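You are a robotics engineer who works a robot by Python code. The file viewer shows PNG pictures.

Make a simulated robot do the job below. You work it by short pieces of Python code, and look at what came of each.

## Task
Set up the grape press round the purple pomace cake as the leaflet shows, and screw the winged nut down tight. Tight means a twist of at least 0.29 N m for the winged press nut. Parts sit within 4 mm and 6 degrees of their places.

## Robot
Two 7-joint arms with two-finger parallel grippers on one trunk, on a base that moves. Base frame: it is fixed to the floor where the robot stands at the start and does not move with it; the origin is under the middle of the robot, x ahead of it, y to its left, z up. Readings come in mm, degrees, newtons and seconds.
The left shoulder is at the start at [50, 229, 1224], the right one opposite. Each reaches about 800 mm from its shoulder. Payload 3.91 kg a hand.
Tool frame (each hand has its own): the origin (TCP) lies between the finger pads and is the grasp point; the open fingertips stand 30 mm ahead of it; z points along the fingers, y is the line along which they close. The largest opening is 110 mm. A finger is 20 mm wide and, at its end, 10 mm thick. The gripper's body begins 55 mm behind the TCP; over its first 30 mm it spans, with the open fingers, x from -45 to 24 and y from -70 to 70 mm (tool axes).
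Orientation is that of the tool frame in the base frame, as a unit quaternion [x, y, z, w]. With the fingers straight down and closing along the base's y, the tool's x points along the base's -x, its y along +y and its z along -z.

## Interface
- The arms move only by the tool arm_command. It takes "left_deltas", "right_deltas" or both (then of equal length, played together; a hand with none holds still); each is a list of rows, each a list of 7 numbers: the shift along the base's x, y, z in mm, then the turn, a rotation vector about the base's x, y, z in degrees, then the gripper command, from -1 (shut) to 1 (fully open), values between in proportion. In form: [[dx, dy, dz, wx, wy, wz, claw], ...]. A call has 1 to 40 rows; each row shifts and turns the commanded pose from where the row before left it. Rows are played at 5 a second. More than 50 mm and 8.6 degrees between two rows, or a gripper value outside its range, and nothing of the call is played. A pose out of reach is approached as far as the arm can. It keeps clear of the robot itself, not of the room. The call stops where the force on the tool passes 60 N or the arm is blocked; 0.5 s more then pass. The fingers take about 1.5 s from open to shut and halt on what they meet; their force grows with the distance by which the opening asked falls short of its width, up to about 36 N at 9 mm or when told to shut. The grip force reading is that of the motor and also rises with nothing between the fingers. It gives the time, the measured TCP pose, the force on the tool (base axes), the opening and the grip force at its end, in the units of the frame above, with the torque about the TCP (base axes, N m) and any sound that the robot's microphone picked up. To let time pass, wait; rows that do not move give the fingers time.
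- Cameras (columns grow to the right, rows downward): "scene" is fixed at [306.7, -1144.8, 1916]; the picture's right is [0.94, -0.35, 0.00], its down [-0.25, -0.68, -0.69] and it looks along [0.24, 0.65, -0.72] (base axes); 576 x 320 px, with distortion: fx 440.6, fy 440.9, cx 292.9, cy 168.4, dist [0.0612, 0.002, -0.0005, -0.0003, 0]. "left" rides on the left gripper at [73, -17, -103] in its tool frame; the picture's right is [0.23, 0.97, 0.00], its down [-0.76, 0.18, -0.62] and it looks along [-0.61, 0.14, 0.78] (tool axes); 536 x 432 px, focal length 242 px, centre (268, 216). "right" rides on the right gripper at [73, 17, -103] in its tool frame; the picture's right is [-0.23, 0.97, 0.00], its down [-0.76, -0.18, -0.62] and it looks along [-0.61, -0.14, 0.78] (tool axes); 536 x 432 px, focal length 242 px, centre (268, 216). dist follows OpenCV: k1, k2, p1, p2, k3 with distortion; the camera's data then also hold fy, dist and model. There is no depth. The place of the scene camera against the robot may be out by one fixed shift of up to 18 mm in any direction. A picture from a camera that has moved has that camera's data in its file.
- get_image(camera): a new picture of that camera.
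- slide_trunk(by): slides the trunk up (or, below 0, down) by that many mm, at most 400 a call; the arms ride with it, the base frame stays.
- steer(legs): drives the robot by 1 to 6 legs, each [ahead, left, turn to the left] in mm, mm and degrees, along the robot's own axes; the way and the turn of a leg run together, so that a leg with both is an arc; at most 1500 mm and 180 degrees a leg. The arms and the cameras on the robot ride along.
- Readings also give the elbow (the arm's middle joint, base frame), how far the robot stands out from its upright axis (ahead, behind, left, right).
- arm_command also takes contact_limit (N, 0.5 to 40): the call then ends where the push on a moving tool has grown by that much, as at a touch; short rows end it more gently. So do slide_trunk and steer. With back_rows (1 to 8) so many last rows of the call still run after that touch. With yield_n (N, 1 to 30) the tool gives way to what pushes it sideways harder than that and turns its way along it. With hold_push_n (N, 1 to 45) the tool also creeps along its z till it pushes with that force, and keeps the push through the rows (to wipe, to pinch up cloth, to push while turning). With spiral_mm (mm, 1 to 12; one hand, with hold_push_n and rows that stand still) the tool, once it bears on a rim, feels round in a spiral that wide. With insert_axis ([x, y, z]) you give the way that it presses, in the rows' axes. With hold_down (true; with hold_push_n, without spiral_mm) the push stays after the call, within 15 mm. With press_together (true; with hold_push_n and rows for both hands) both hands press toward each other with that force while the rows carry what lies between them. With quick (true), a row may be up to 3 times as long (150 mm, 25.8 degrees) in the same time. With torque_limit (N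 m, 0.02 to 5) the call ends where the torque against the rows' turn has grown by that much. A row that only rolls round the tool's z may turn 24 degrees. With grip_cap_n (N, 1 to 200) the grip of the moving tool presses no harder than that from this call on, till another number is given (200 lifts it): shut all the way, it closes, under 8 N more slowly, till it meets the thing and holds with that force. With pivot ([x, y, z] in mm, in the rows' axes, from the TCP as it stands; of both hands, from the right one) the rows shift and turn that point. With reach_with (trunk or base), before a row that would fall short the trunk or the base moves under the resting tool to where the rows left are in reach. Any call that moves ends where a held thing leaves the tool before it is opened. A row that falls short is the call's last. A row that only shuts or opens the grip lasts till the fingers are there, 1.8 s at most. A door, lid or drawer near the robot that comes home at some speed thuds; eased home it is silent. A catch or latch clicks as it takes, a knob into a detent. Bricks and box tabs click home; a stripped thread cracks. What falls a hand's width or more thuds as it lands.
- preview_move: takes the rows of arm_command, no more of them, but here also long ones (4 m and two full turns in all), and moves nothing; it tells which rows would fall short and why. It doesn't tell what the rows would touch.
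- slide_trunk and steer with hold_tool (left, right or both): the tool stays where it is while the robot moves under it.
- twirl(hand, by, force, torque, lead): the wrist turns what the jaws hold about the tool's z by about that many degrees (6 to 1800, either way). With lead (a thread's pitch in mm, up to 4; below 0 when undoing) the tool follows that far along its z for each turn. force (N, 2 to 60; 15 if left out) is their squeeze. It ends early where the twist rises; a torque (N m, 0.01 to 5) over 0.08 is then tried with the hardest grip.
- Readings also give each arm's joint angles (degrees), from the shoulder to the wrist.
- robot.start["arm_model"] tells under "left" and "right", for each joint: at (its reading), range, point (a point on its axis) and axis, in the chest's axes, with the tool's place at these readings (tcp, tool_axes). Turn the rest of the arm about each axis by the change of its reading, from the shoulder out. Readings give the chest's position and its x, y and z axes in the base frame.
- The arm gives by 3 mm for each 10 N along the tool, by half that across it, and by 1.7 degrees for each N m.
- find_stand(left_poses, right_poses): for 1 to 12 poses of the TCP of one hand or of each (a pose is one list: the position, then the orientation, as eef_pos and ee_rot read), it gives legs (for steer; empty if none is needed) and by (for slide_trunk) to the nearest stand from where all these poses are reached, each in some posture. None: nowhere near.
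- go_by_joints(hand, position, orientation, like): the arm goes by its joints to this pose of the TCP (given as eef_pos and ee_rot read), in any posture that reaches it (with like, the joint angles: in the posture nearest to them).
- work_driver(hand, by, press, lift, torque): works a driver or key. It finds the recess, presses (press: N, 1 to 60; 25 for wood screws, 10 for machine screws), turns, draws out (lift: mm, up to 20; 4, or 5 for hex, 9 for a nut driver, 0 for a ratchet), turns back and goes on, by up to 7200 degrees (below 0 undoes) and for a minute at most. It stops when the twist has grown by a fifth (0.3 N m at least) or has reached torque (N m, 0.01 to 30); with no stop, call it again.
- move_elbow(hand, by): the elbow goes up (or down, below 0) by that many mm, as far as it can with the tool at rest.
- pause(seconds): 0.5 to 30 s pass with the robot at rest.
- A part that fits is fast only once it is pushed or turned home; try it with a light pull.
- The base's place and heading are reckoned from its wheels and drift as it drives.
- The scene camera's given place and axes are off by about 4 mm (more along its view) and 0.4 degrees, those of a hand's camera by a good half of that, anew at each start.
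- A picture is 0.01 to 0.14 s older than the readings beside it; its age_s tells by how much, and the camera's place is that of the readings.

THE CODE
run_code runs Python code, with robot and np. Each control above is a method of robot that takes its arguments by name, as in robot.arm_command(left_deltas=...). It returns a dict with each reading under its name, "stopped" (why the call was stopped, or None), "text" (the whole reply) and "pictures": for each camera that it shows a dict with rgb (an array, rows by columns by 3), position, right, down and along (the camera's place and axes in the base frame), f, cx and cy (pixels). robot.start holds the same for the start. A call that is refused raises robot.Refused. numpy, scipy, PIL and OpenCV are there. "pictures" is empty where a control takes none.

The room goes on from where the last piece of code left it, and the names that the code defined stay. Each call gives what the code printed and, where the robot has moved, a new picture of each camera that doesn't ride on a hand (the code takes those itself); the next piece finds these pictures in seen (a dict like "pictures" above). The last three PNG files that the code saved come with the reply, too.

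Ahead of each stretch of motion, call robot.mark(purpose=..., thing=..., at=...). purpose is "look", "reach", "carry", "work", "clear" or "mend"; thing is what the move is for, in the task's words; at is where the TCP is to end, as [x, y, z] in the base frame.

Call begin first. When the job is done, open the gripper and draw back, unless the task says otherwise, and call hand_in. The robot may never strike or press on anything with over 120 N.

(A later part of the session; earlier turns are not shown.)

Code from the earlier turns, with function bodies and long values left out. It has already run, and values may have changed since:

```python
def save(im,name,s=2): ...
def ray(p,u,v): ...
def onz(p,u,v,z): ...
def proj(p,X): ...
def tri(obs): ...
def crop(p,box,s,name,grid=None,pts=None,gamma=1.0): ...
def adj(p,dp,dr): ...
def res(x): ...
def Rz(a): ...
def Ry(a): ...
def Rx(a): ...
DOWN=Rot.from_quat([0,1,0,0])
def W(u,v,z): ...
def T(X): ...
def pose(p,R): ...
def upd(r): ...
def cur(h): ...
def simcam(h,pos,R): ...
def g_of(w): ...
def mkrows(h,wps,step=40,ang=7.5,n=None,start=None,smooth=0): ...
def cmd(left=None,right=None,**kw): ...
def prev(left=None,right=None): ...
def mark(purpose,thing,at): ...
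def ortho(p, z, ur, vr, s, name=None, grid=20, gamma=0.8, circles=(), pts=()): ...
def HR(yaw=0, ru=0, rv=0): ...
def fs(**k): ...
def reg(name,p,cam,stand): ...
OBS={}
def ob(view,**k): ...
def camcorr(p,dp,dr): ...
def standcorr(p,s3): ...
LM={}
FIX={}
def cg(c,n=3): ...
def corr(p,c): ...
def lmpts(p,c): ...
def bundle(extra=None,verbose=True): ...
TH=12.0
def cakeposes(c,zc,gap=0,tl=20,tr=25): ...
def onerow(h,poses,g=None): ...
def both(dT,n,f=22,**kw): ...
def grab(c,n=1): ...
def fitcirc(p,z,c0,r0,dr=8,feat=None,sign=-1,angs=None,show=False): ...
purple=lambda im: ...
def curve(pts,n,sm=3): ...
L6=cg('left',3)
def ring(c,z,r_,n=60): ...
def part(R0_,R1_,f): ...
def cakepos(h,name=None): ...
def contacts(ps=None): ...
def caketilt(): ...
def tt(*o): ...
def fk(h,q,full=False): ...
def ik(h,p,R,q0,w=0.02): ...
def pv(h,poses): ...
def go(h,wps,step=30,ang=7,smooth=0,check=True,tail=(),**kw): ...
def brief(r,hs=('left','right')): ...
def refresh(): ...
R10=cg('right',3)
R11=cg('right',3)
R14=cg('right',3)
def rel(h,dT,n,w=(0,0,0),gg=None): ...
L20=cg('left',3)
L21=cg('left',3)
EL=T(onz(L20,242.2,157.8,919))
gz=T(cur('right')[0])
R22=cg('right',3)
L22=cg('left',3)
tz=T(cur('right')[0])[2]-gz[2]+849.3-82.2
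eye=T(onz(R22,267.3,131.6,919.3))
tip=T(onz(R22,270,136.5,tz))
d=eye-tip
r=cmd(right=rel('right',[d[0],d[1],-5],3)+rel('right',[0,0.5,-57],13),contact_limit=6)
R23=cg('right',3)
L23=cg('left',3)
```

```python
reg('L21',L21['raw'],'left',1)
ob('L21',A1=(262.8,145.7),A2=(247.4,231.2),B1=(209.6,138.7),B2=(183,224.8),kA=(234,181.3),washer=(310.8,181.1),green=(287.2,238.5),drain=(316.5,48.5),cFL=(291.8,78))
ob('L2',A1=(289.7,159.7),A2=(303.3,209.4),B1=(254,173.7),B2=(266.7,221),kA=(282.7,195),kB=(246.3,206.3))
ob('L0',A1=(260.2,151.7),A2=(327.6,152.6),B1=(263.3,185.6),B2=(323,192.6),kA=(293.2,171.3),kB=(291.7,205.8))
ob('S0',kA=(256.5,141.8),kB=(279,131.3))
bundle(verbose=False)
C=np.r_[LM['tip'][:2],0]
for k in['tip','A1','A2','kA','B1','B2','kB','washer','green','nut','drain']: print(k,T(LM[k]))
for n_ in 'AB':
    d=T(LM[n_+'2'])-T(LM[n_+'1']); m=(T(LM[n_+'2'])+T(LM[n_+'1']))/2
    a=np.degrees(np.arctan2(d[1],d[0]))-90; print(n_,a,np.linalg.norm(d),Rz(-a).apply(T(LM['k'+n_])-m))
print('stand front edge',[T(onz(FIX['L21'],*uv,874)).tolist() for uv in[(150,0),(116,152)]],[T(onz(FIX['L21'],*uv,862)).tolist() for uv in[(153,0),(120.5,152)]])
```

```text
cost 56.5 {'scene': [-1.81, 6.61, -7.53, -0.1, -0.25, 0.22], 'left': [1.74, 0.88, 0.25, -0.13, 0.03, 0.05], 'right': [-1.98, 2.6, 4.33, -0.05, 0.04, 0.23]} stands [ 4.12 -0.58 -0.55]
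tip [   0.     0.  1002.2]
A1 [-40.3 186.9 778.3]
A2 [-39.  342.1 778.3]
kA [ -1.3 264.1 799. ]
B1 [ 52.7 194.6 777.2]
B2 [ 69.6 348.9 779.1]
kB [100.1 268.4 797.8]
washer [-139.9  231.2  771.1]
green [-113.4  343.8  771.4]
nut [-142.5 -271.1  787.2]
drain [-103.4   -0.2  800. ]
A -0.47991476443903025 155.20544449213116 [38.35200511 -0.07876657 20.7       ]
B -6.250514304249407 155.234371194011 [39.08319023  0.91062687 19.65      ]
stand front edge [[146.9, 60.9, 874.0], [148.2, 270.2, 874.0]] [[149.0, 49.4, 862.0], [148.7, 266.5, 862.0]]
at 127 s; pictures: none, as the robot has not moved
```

```python
mark('clear','pin',W(0,103,1000))
r=cmd(right=[[0,0,0,0,0,0,g_of(36)]])
OB3=(W(50,-235,1090),Rz(TH)*Rx(48)*Rz(-90)*DOWN)
sc=corr(simcam('right',*OB3),'right'); print(proj(sc,np.array([W(0,0,1002),W(0,90,929),W(0,-90,929),W(-90,0,929),W(150,-68,785),W(277,-68,785)])).round())
kB=T(LM['kB']);kA=T(LM['kA'])
RB=Rz(TH-6.25)*Ry(-5)*DOWN
def tipat(P,R,ahead=22): return W(*P)-R.apply([0,0,ahead])
gB=tipat([kB[0],kB[1],791.5],RB); preB=gB+Rz(TH).apply([-4,0,50])
N=20
rr=mkrows('right',[(W(-3,100,1020),None,None,2.5),(W(-5,60,1070),None,None,2.5),(OB3[0],OB3[1],g_of(70),12),(None,None,None,3)],n=N,smooth=1)
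lr=mkrows('left',[(W(-10,315,1060),part(cur('left')[1],RB,.15),None,4),(W(75,272,930),RB,g_of(40),12),(preB,None,None,4)],n=N,smooth=1)
r=prev(lr,rr); assert 'every row' in r['text']
mark('reach','half board',gB)
r=cmd(lr,rr); print(T(r['right_elbow']),T(r['left_elbow']))
R24=cg('right',3);L24=cg('left',3)
ortho(L24,778,(20,170),(170,370),6,'a.png',10,pts=[T(LM[k])[:2] for k in('B1','B2')])
ortho(L24,798.5,(70,130),(240,300),9,'c.png',10,circles=[(kB[0],kB[1],7)])
crop(R24,(0,0,536,290),3,'b.png',20)
```

```text
stopped: None t 127.7
  right T [ -1.4 102.6 955.1] rot [  0.2  -0.2 -90. ] F [0.  0.  0.2] M [-0.02 -0.02  0.  ] w 36.4 gf 0.1 q [ 114.    8. -103.   89.  -66.   82.    3.]
  extra {'left_mean force': [-0.03, -0.02, 0.18], 'right_mean force': [0.29, 0.0, 0.18]}
[[203.  14.]
 [218.  11.]
 [235. 126.]
 [166.  83.]
 [337. 136.]
 [411. 120.]]
every row is in reach
stopped: None t 132.1
  left T [ 94.9 269.1 862.2] rot [-0.2 -4.9 -6. ] F [-0.  -0.5  0. ] M [ 0.01 -0.    0.02] w 40.2 gf 0.1 q [  95.   31.  -99.   78.  -86.   80. -155.]
  right T [  49.1 -234.8 1088.5] rot [ 37.3  37.6 -84.2] F [-0.2 -0.6  0.1] M [ 0.    0.01 -0.01] w 69.7 gf 0.0 q [111.  85. -82. 108. -44.  83. -43.]
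[-164.4 -534.8 1071.7] [-192.4  404.  1078.7]
at 132 s; pictures: scene, a.png, c.png, b.png
```

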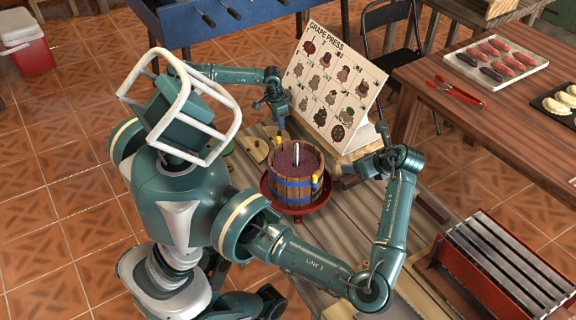

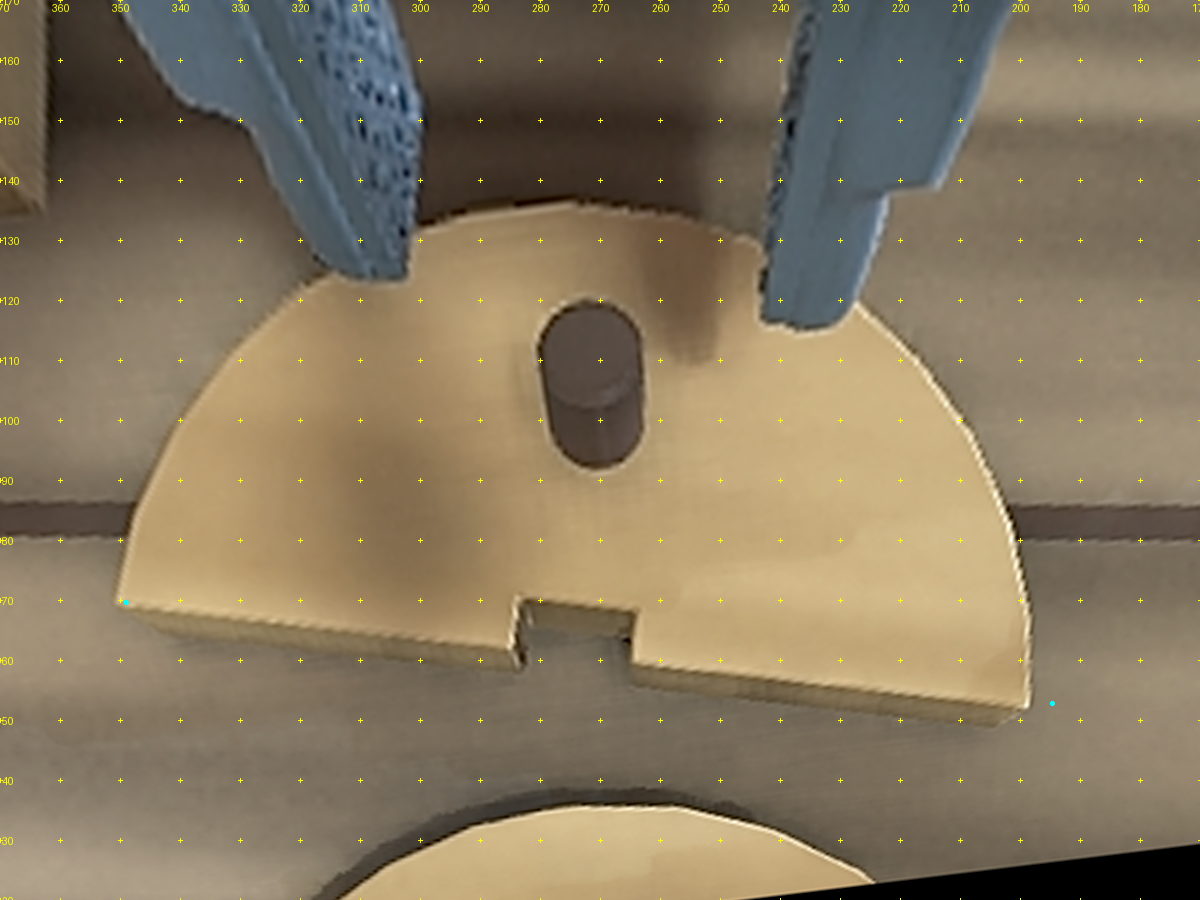

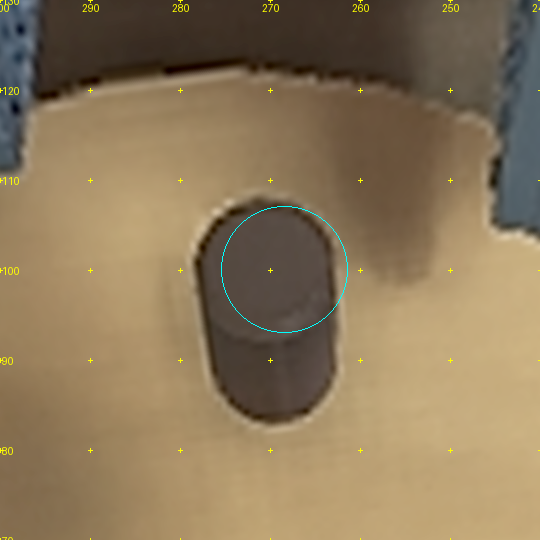

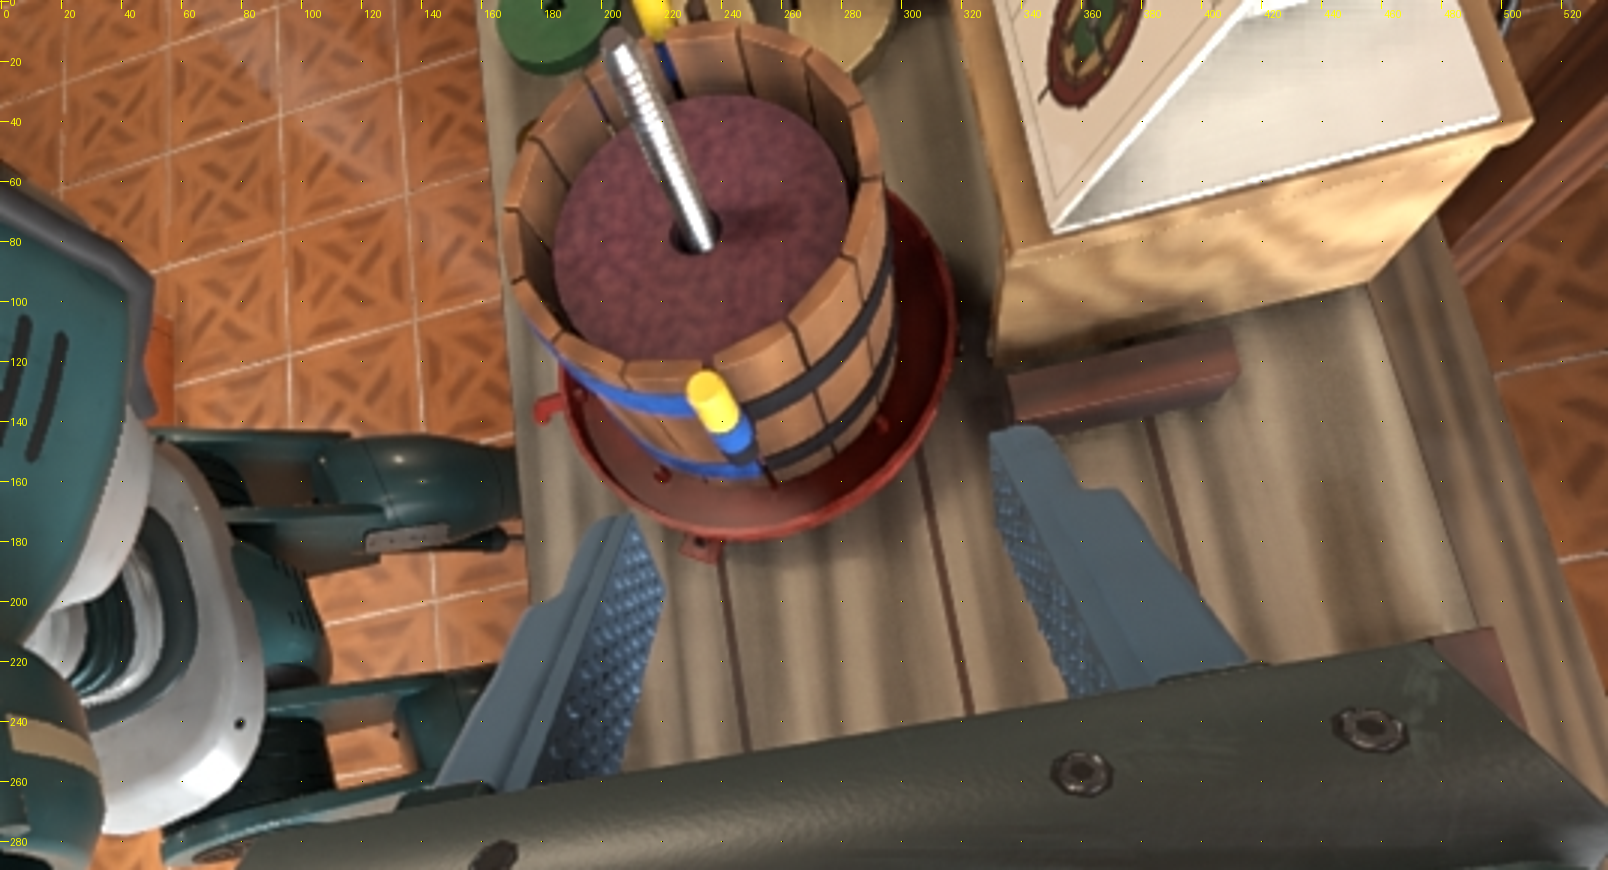

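```python
reg('L24',L24['raw'],'left',1)
px=lambda p,u,v,z: tuple(proj(p,W(u,v,z))[0])
ob('L24',B1=px(L24,52.2,198.6,778),B2=px(L24,69.2,350.5,778),kB=px(L24,100.3,270.7,798.5))
bundle(verbose=False)
for k in['tip','A1','A2','kA','B1','B2','kB','washer','green']: print(k,T(LM[k]))
zt=(LM['B1'][2]+LM['B2'][2])/2; zk=LM['kB'][2]
b1,b2,kb=[T(onz(L24,*OBS[k]['L24'],z)) for k,z in(('B1',zt),('B2',zt),('kB',zk))]; print(b1,b2,kb,np.linalg.norm(b2-b1))
assert 793<zk<802
gB=tipat([kb[0],kb[1],zk-7],RB)
r=go('left',[(gB,RB)],step=10,contact_limit=8)
assert r['stopped'] is None
r=cmd(left=[[0,0,0,0,0,0,-1]]*2)
L25=cg('left',3); gp=cur('left')
ortho(L25,zt,(20,170),(170,370),6,'a.png',10,pts=[b1[:2],b2[:2]])
```

```text
cost 63.1 {'scene': [-1.44, 7.24, -9.52, -0.08, -0.23, 0.22], 'left': [1.55, 0.94, -0.08, -0.18, 0.04, 0.04], 'right': [-1.95, 2.54, 4.24, -0.05, 0.04, 0.24]} stands [ 3.26  0.01 -0.55]
tip [   0.1    0.3 1002. ]
A1 [-40.3 187.7 777.7]
A2 [-39.1 343.2 777.9]
kA [ -1.3 265.  798.5]
B1 [ 53.1 196.2 775.2]
B2 [ 69.6 350.  777.8]
kB [101.2 269.8 797.2]
washer [-140.2  232.1  770.5]
green [-113.7  344.8  770.9]
[ 52.5 198.1 776.5] [ 69.7 351.2 776.5] [101.  270.8 797.2] 154.06313640842185
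stopped: None t 134.5
  left T [ 98.1 270.1 814.5] rot [-0.2 -5.1 -6. ] F [ 0.  -0.3 -0.2] M [-0.01  0.01 -0.02] w 40.2 gf 0.1 q [  90.   30. -101.   76.  -89.   75. -156.]
  elbow [-186.  399. 1056.] chest z 1057.1
stopped: None t 135.5
  left T [ 98.2 270.  814.4] rot [-0.1 -5.1 -6.6] F [0.2 0.9 0.1] M [ 0.05 -0.    0.02] w 15.0 gf 36.2 q [  90.   30. -101.   76.  -89.   75. -157.]
  extra {'left_mean force': [0.06, -0.29, 0.03], 'right_mean force': [-0.12, -0.07, 0.11]}
at 136 s; pictures: scene, a.png
```

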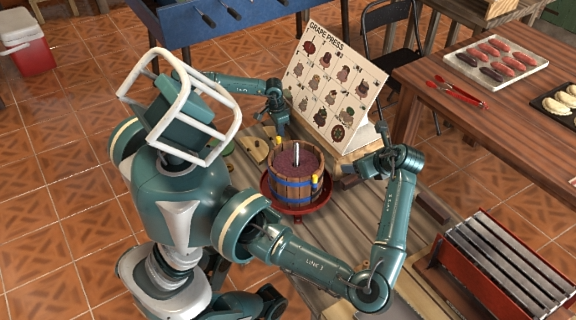

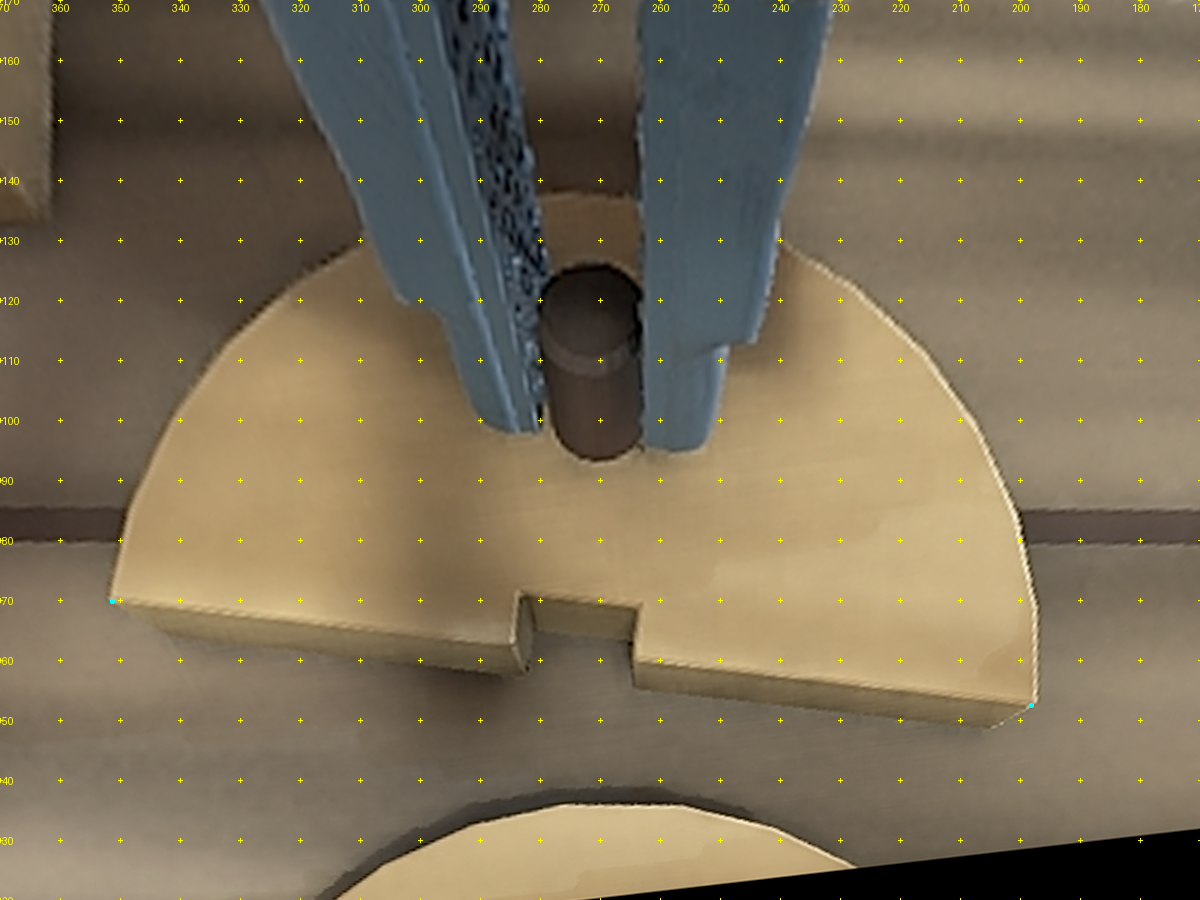

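```python
def placed(gp,src,yaw0,dst,yaw1):
    R=Rz(yaw1-yaw0); return W(*dst)+R.apply(gp[0]-W(*src)),R*gp[1]
src=[61.7,274.3,759.5]; y0=-6.4
pz=lambda u,v,z,yaw=0: placed(gp,src,y0,[u,v,z],yaw)
mark('carry','half board',pz(1,0,906)[0])
r=go('left',[(*pz(55,274,800,-6.4),None,2.5),pz(30,215,968,-3),pz(22,20,968),(*pz(4,0,950),None,2),(*pz(1.2,0,938),None,2)],step=26,smooth=1)
L26=cg('left',3);R26=cg('right',3)
zb=759.5+cur('left')[0][2]-gp[0][2]; print(zb)
ortho(L26,zb+17,(-40,100),(-110,110),6,'a.png',10,circles=[(0,0,8),(0,0,77.6)])
ortho(L26,928.8,(-60,100),(-110,110),6,'b.png',10,circles=[(0,0,8),(0,0,81),(0,0,89)])
ortho(R26,zb+17,(-40,100),(-110,110),6,'c.png',10,circles=[(0,0,8),(0,0,77.6)])
```

```text
stopped: None t 140.1
  left T [ 38.6  -0.8 991.5] rot [-0.1 -5.1 -0.1] F [ 0.8  0.7 -0.5] M [ 0.   -0.03  0.  ] w 15.0 gf 36.0 q [ 110.    2.  -91.   81.  -75.   90. -117.]
  elbow [-130.  261. 1158.] chest z 1057.4
936.6
at 140 s; pictures: scene, a.png, b.png, c.png
```

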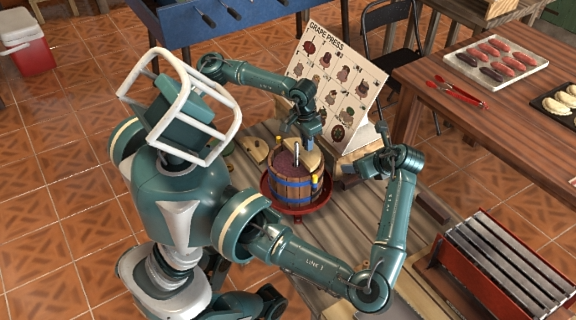

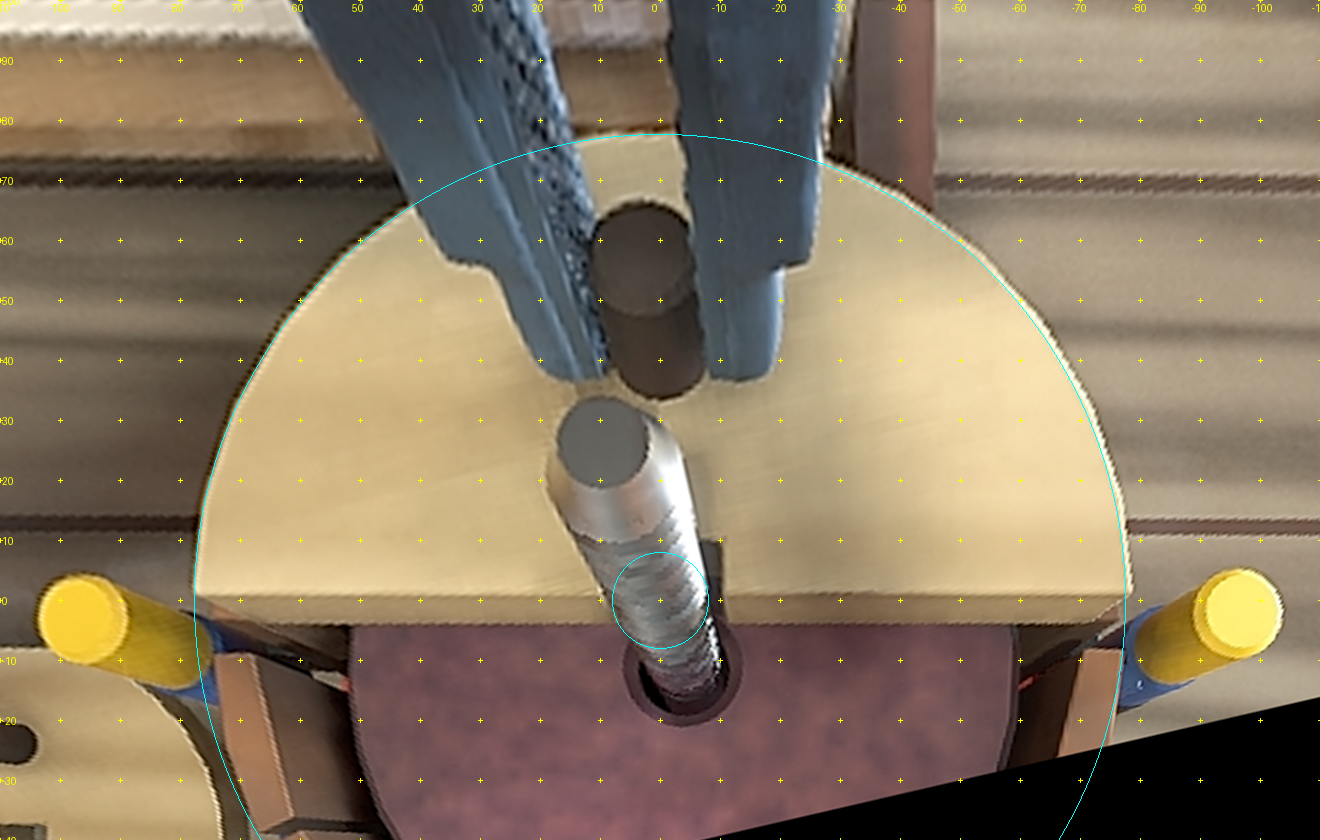

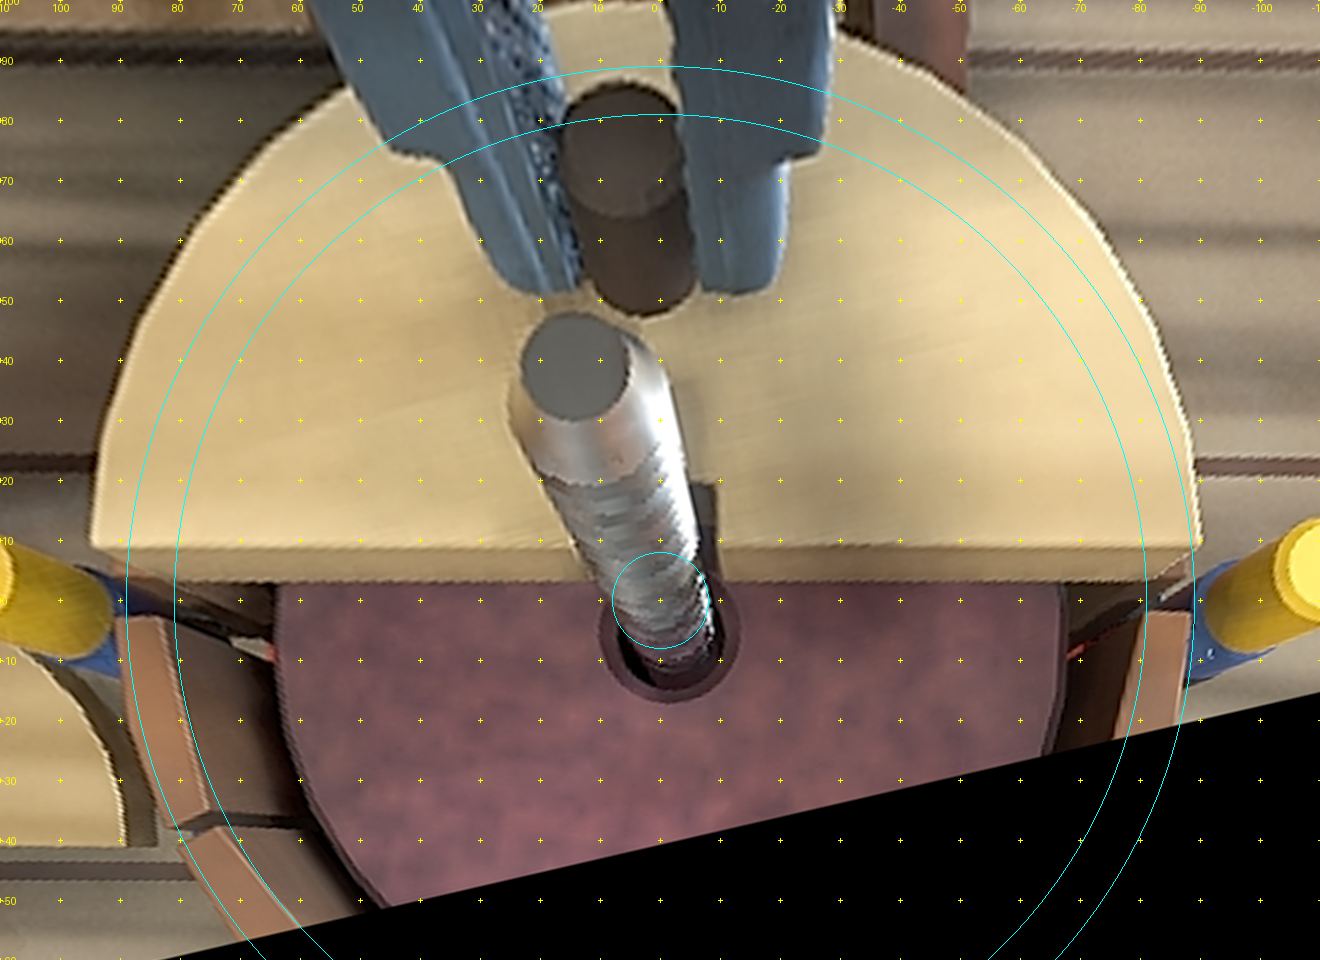

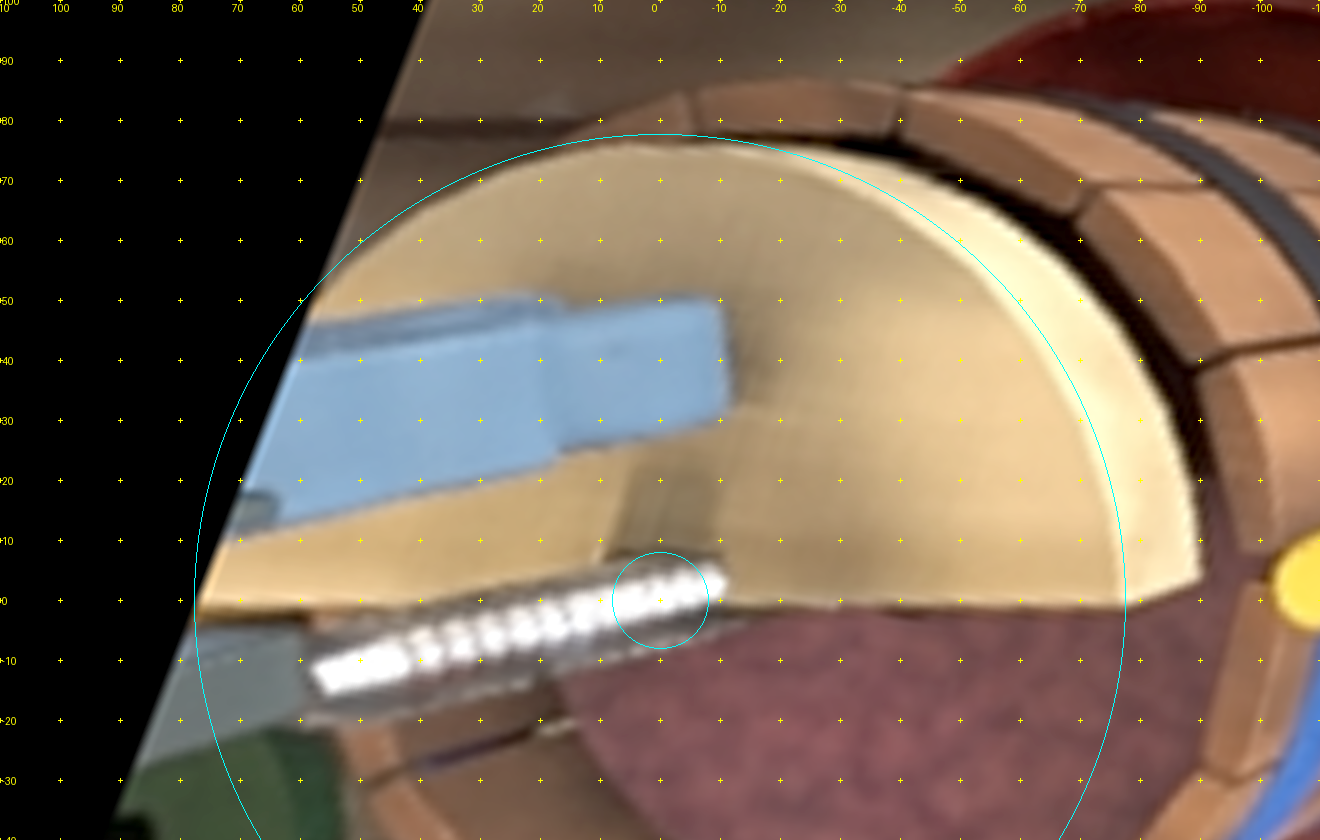

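```python
r=cmd(left=rel('left',[.4,1,-5],2)+rel('left',[0,0,-30],8),contact_limit=4)
zb=759.5+cur('left')[0][2]-gp[0][2]; print('bottom',zb)
assert zb<909
mark('clear','half board',cur('left')[0]+[0,0,50])
r=cmd(left=[[0,0,0,0,0,0,g_of(40)]])
kA=T(LM['kA'])+[0,.8,0]; RA=HR(-0.5)
gA=tipat([kA[0],kA[1],790.2],RA)
mark('reach','half board',gA)
p0=T(cur('left')[0])
r=go('left',[(W(p0[0]+2,p0[1]+3,1010),None,None,2.5),(W(38,150,1005),part(cur('left')[1],RA,.5)),(W(5,255,915),RA),(gA+[0,0,45],None,None,3)],step=30,smooth=1)
L27=cg('left',3);R27=cg('right',3)
ortho(L27,776.5,(-70,60),(170,370),6,'a.png',10,pts=[T(LM[k])[:2] for k in('A1','A2')])
ortho(L27,797.2,(-30,30),(235,295),9,'b.png',10,circles=[(kA[0],kA[1],8)])
ortho(R27,923,(-100,100),(-120,120),5,'c.png',10,circles=[(0,0,8),(0,0,77.6)])
```

```text
stopped: stopped in row 10 (left hand): the force on the tool changed by as much as was asked; the commanded pose now lies on the row's line, as far along as the tool got t 142.8
  left T [ 39.6   1.6 961.3] rot [-0.1 -4.9 -0.1] F [ 0.2 -0.5  0.4] M [0.03 0.04 0.02] w 15.0 gf 36.4 q [ 108.    2.  -94.   83.  -76.   87. -116.]
  extra {'stopped in row 10 (left hand)': "the force on the tool changed by as much as was asked; the commanded pose now lies on the row's line, as far along as the tool got"}
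bottom 906.4
stopped: None t 143.5
  left T [ 39.6   1.6 961.2] rot [-0.1 -4.9 -0.1] F [ 0.3 -0.3  0.2] M [-0.   -0.02  0.02] w 39.9 gf 0.1 q [ 108.    2.  -94.   83.  -77.   87. -116.]
  extra {'left_mean force': [-0.11, -0.18, 0.19], 'right_mean force': [0.18, 0.1, 0.0]}
stopped: None t 147.1
  left T [ -1.6 266.3 857.1] rot [ 0.   0.  -0.3] F [ 0.3 -0.2  0. ] M [-0.01 -0.03  0.04] w 39.9 gf 0.0 q [  97.   43. -101.  101.  -86.   83. -139.]
  elbow [-242.  443. 1080.] chest z 1059.2
at 147 s; pictures: scene, a.png, b.png, c.png
```

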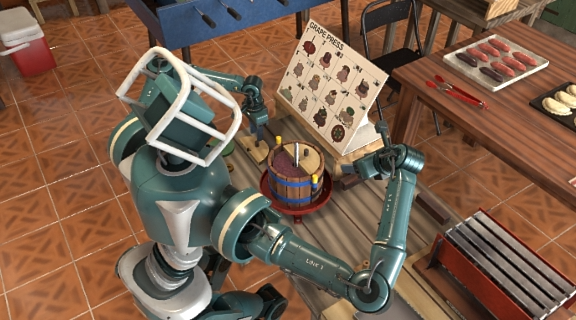

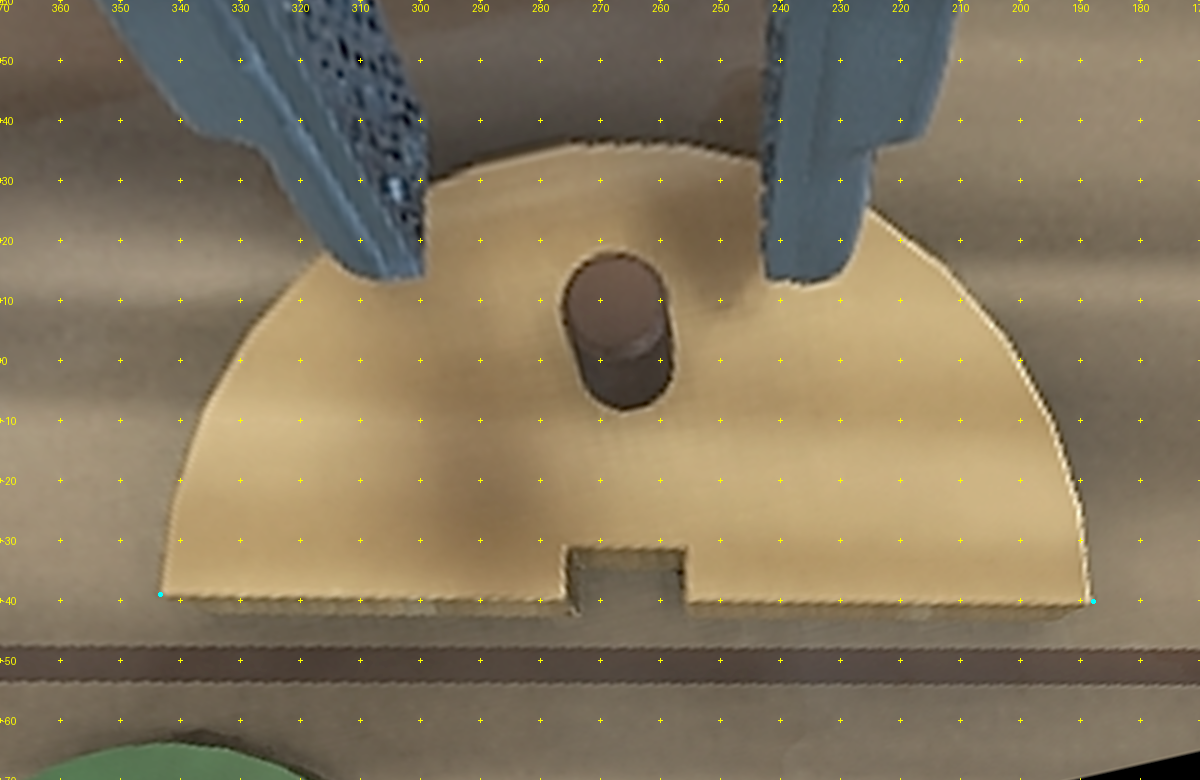

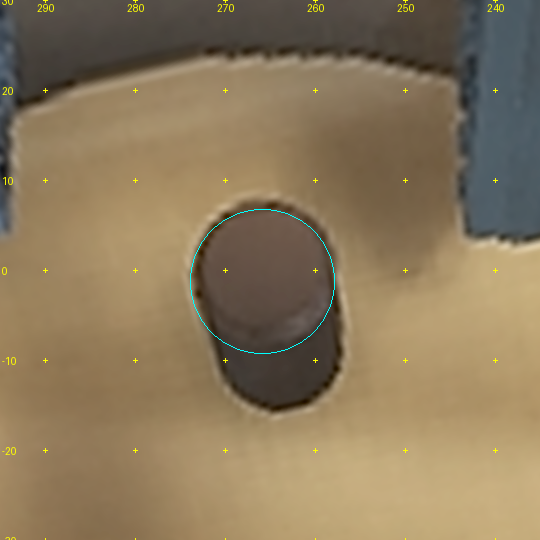

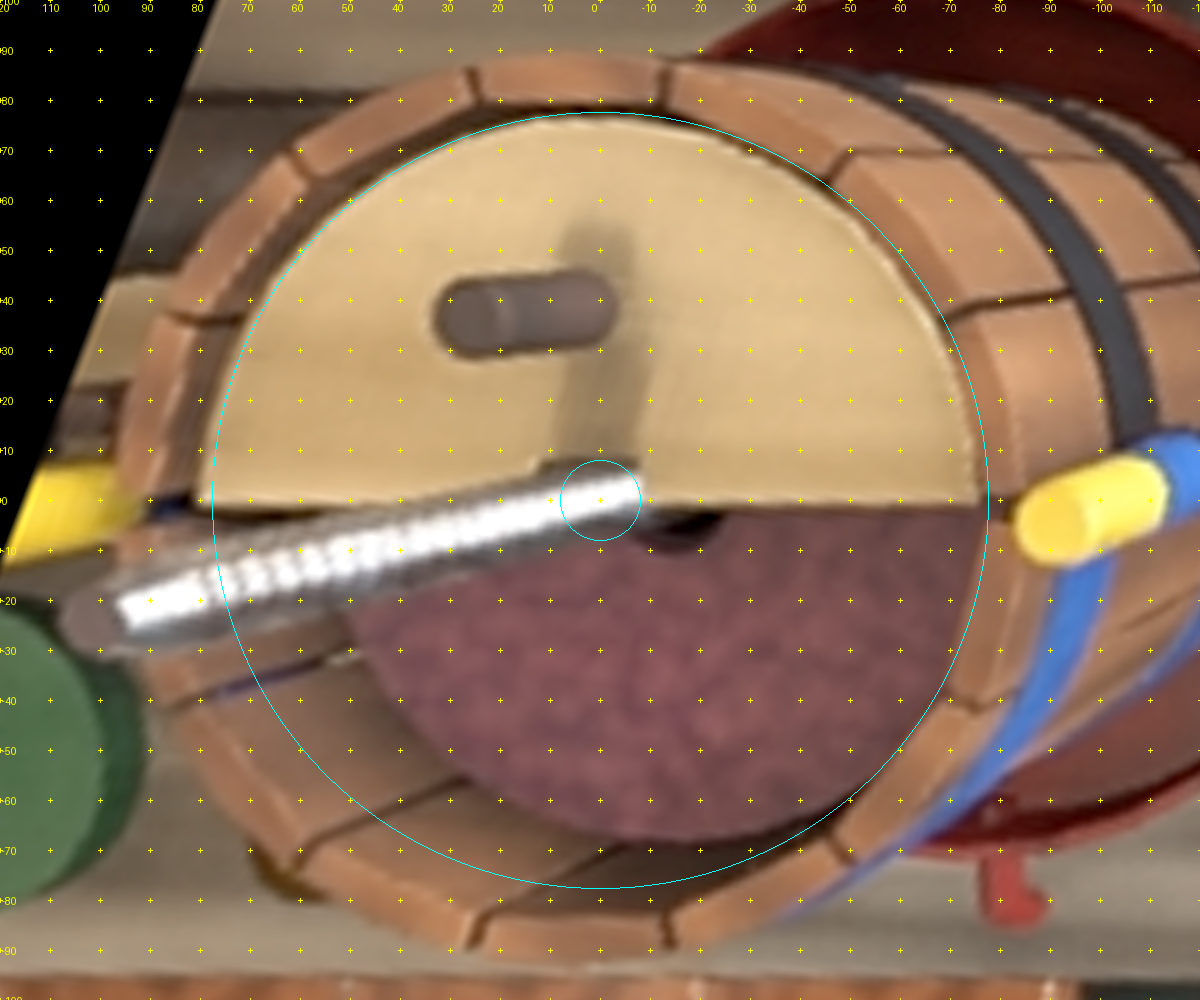

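```python
r=go('left',[(W(-0.8,265.5,812.5),RA)],step=11,tail=[-1,-1])
assert 12<r['left_grip_width']<18
gp=cur('left'); src=[-40.1,265.8,759.5]; y0=-0.5
mark('carry','half board',pz(-1,0,906,180)[0])
p0=T(gp[0])
r=go('left',[(W(p0[0],p0[1],840),None,None,1.5),(W(-15,250,930),HR(60)),(W(-35,215,1005),HR(120)),(W(-58,110,1022),HR(176)),(*pz(-20,18,966,180),None,3),(*pz(-4,0,950,180),None,2),(*pz(-1.2,0,938,180),None,2)],step=28,ang=7.8,smooth=1)
L28=cg('left',3);R28=cg('right',3)
zb=759.5+cur('left')[0][2]-gp[0][2]; print(zb)
ortho(L28,zb+17,(-100,40),(-110,110),6,'a.png',10,circles=[(0,0,8),(0,0,77.6)])
ortho(L28,923.4,(-60,60),(-110,110),6,'b.png',10,circles=[(0,0,8),(0,0,77.6)])
ortho(R28,zb+17,(-100,40),(-110,110),6,'c.png',10,circles=[(0,0,8),(0,0,77.6)])
```

```text
stopped: None t 149.3
  left T [ -1.6 265.6 814.4] rot [ 0.   0.  -0.9] F [0.6 0.3 1.6] M [-0.   -0.02  0.02] w 14.9 gf 36.0 q [  92.   42. -103.  100.  -90.   78. -140.]
  extra {'left_mean force': [0.25, 0.24, 0.97], 'right_mean force': [-0.21, -0.11, 0.29]}
  elbow [-235.  444. 1064.] chest z 1059.2
stopped: None t 156.2
  left T [-39.8  -1.2 991.6] rot [  0.2  -0.2 179.6] F [-0.9 -0.2 -1.5] M [0.04 0.01 0.01] w 14.9 gf 36.1 q [ 123.    5. -101.   96.  -58.   80.   68.]
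  elbow [-163.  270. 1223.] chest z 1058.7
936.6999999999999
at 156 s; pictures: scene, a.png, b.png, c.png
```

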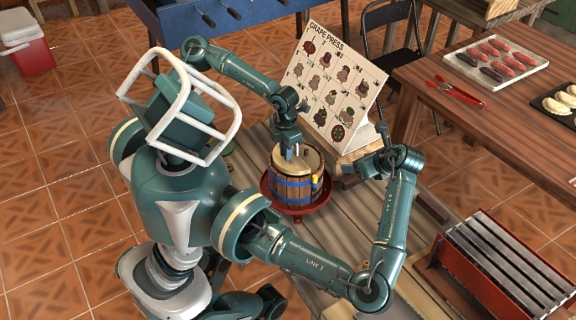

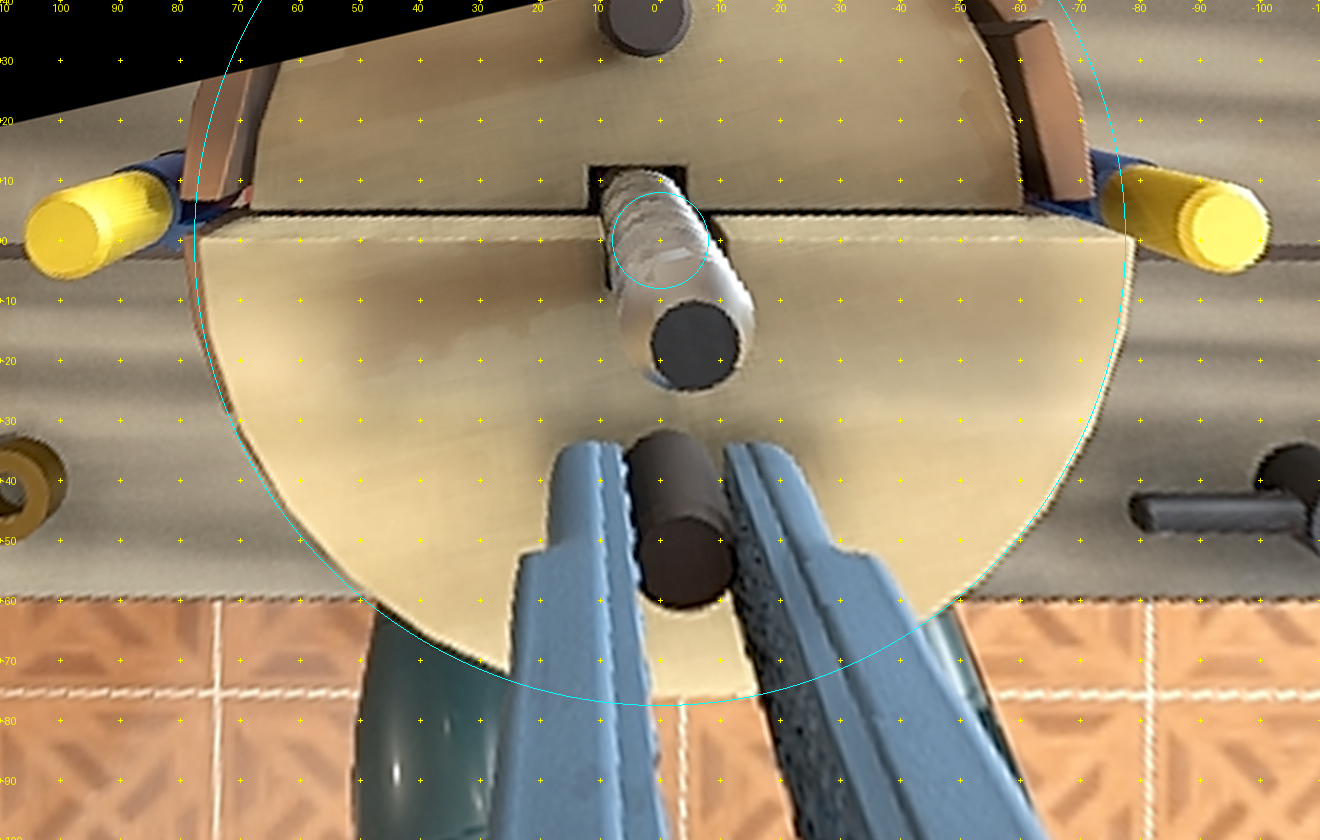

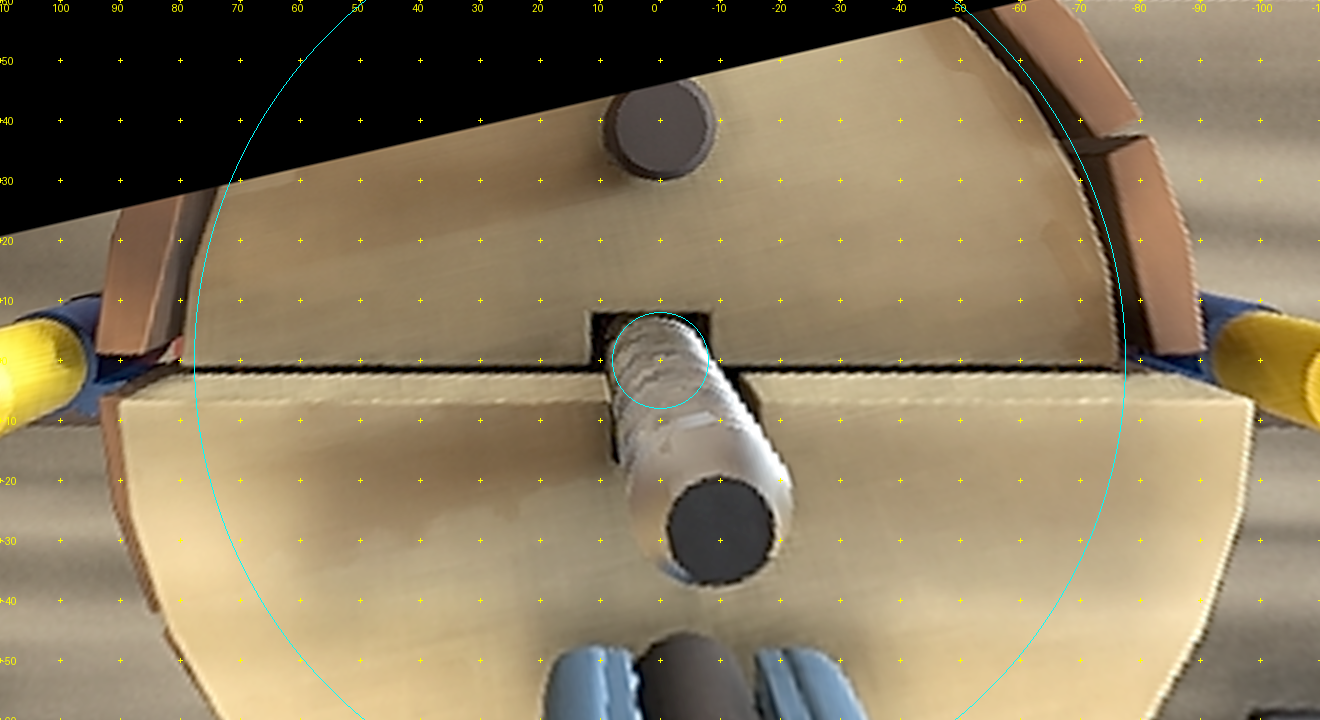

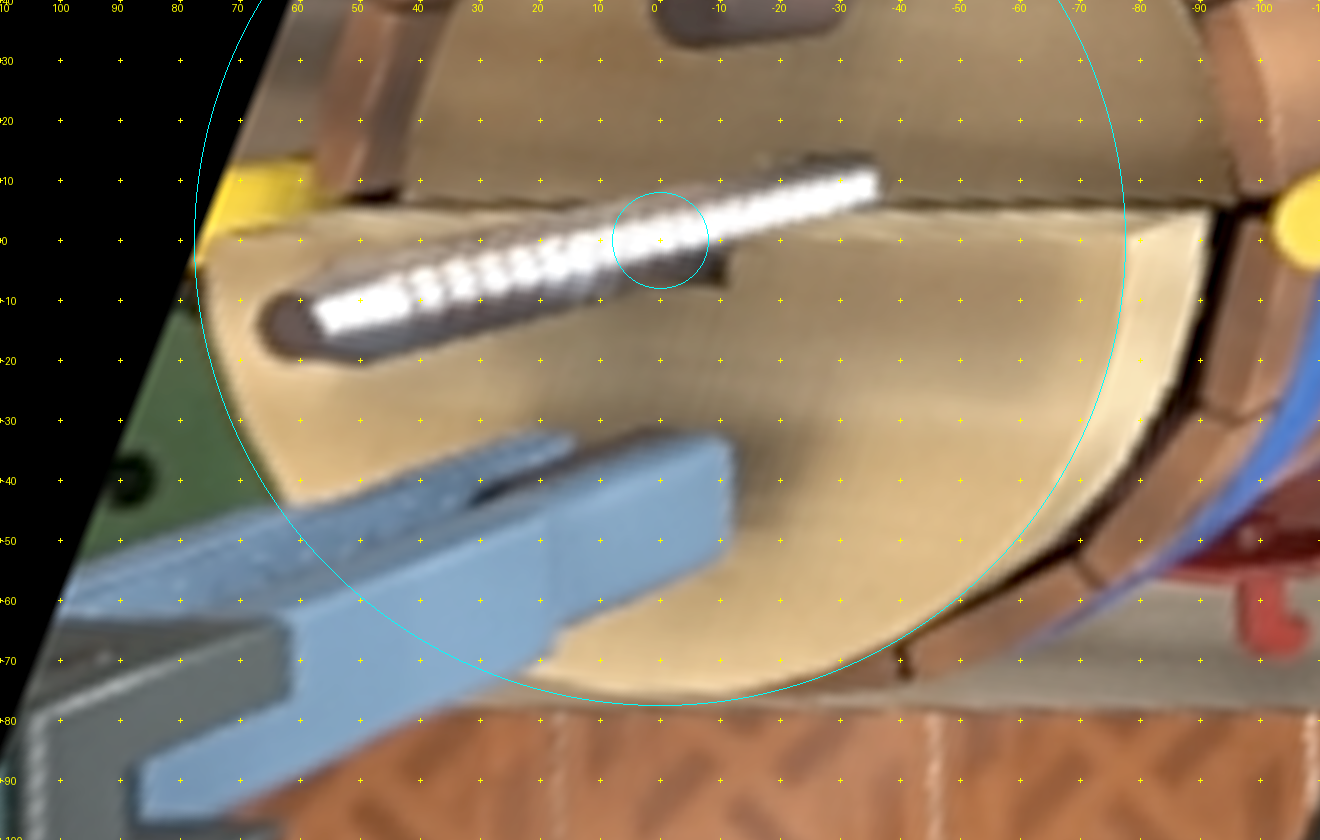

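```python
r=cmd(left=rel('left',[-3.0,.7,-5],3)+rel('left',[0,0,-30],9),contact_limit=4)
zb=759.5+cur('left')[0][2]-gp[0][2]; print('bottom',zb)
L29=cg('left',3);R29=cg('right',3)
ortho(L29,923.4,(-100,60),(-110,110),6,'a.png',10,circles=[(0,0,8),(0,0,77.6)])
ortho(R29,785,(120,320),(-120,30),6,'b.png',10,gamma=.6)
crop(R29,(315,20,520,160),7,'c.png',10,gamma=.7)
```

```text
stopped: stopped in row 6 (left hand): the force on the tool changed by as much as was asked; the commanded pose now lies on the row's line, as far along as the tool got t 157.8
  left T [-41.7   0.3 985.3] rot [  0.2  -0.2 179.6] F [-0.  -0.7 -1. ] M [-0.03 -0.01 -0.01] w 14.9 gf 35.9 q [ 122.    5. -102.   97.  -58.   79.   69.]
  extra {'stopped in row 6 (left hand)': "the force on the tool changed by as much as was asked; the commanded pose now lies on the row's line, as far along as the tool got"}
bottom 930.4
at 158 s; pictures: scene, a.png, b.png, c.png
```

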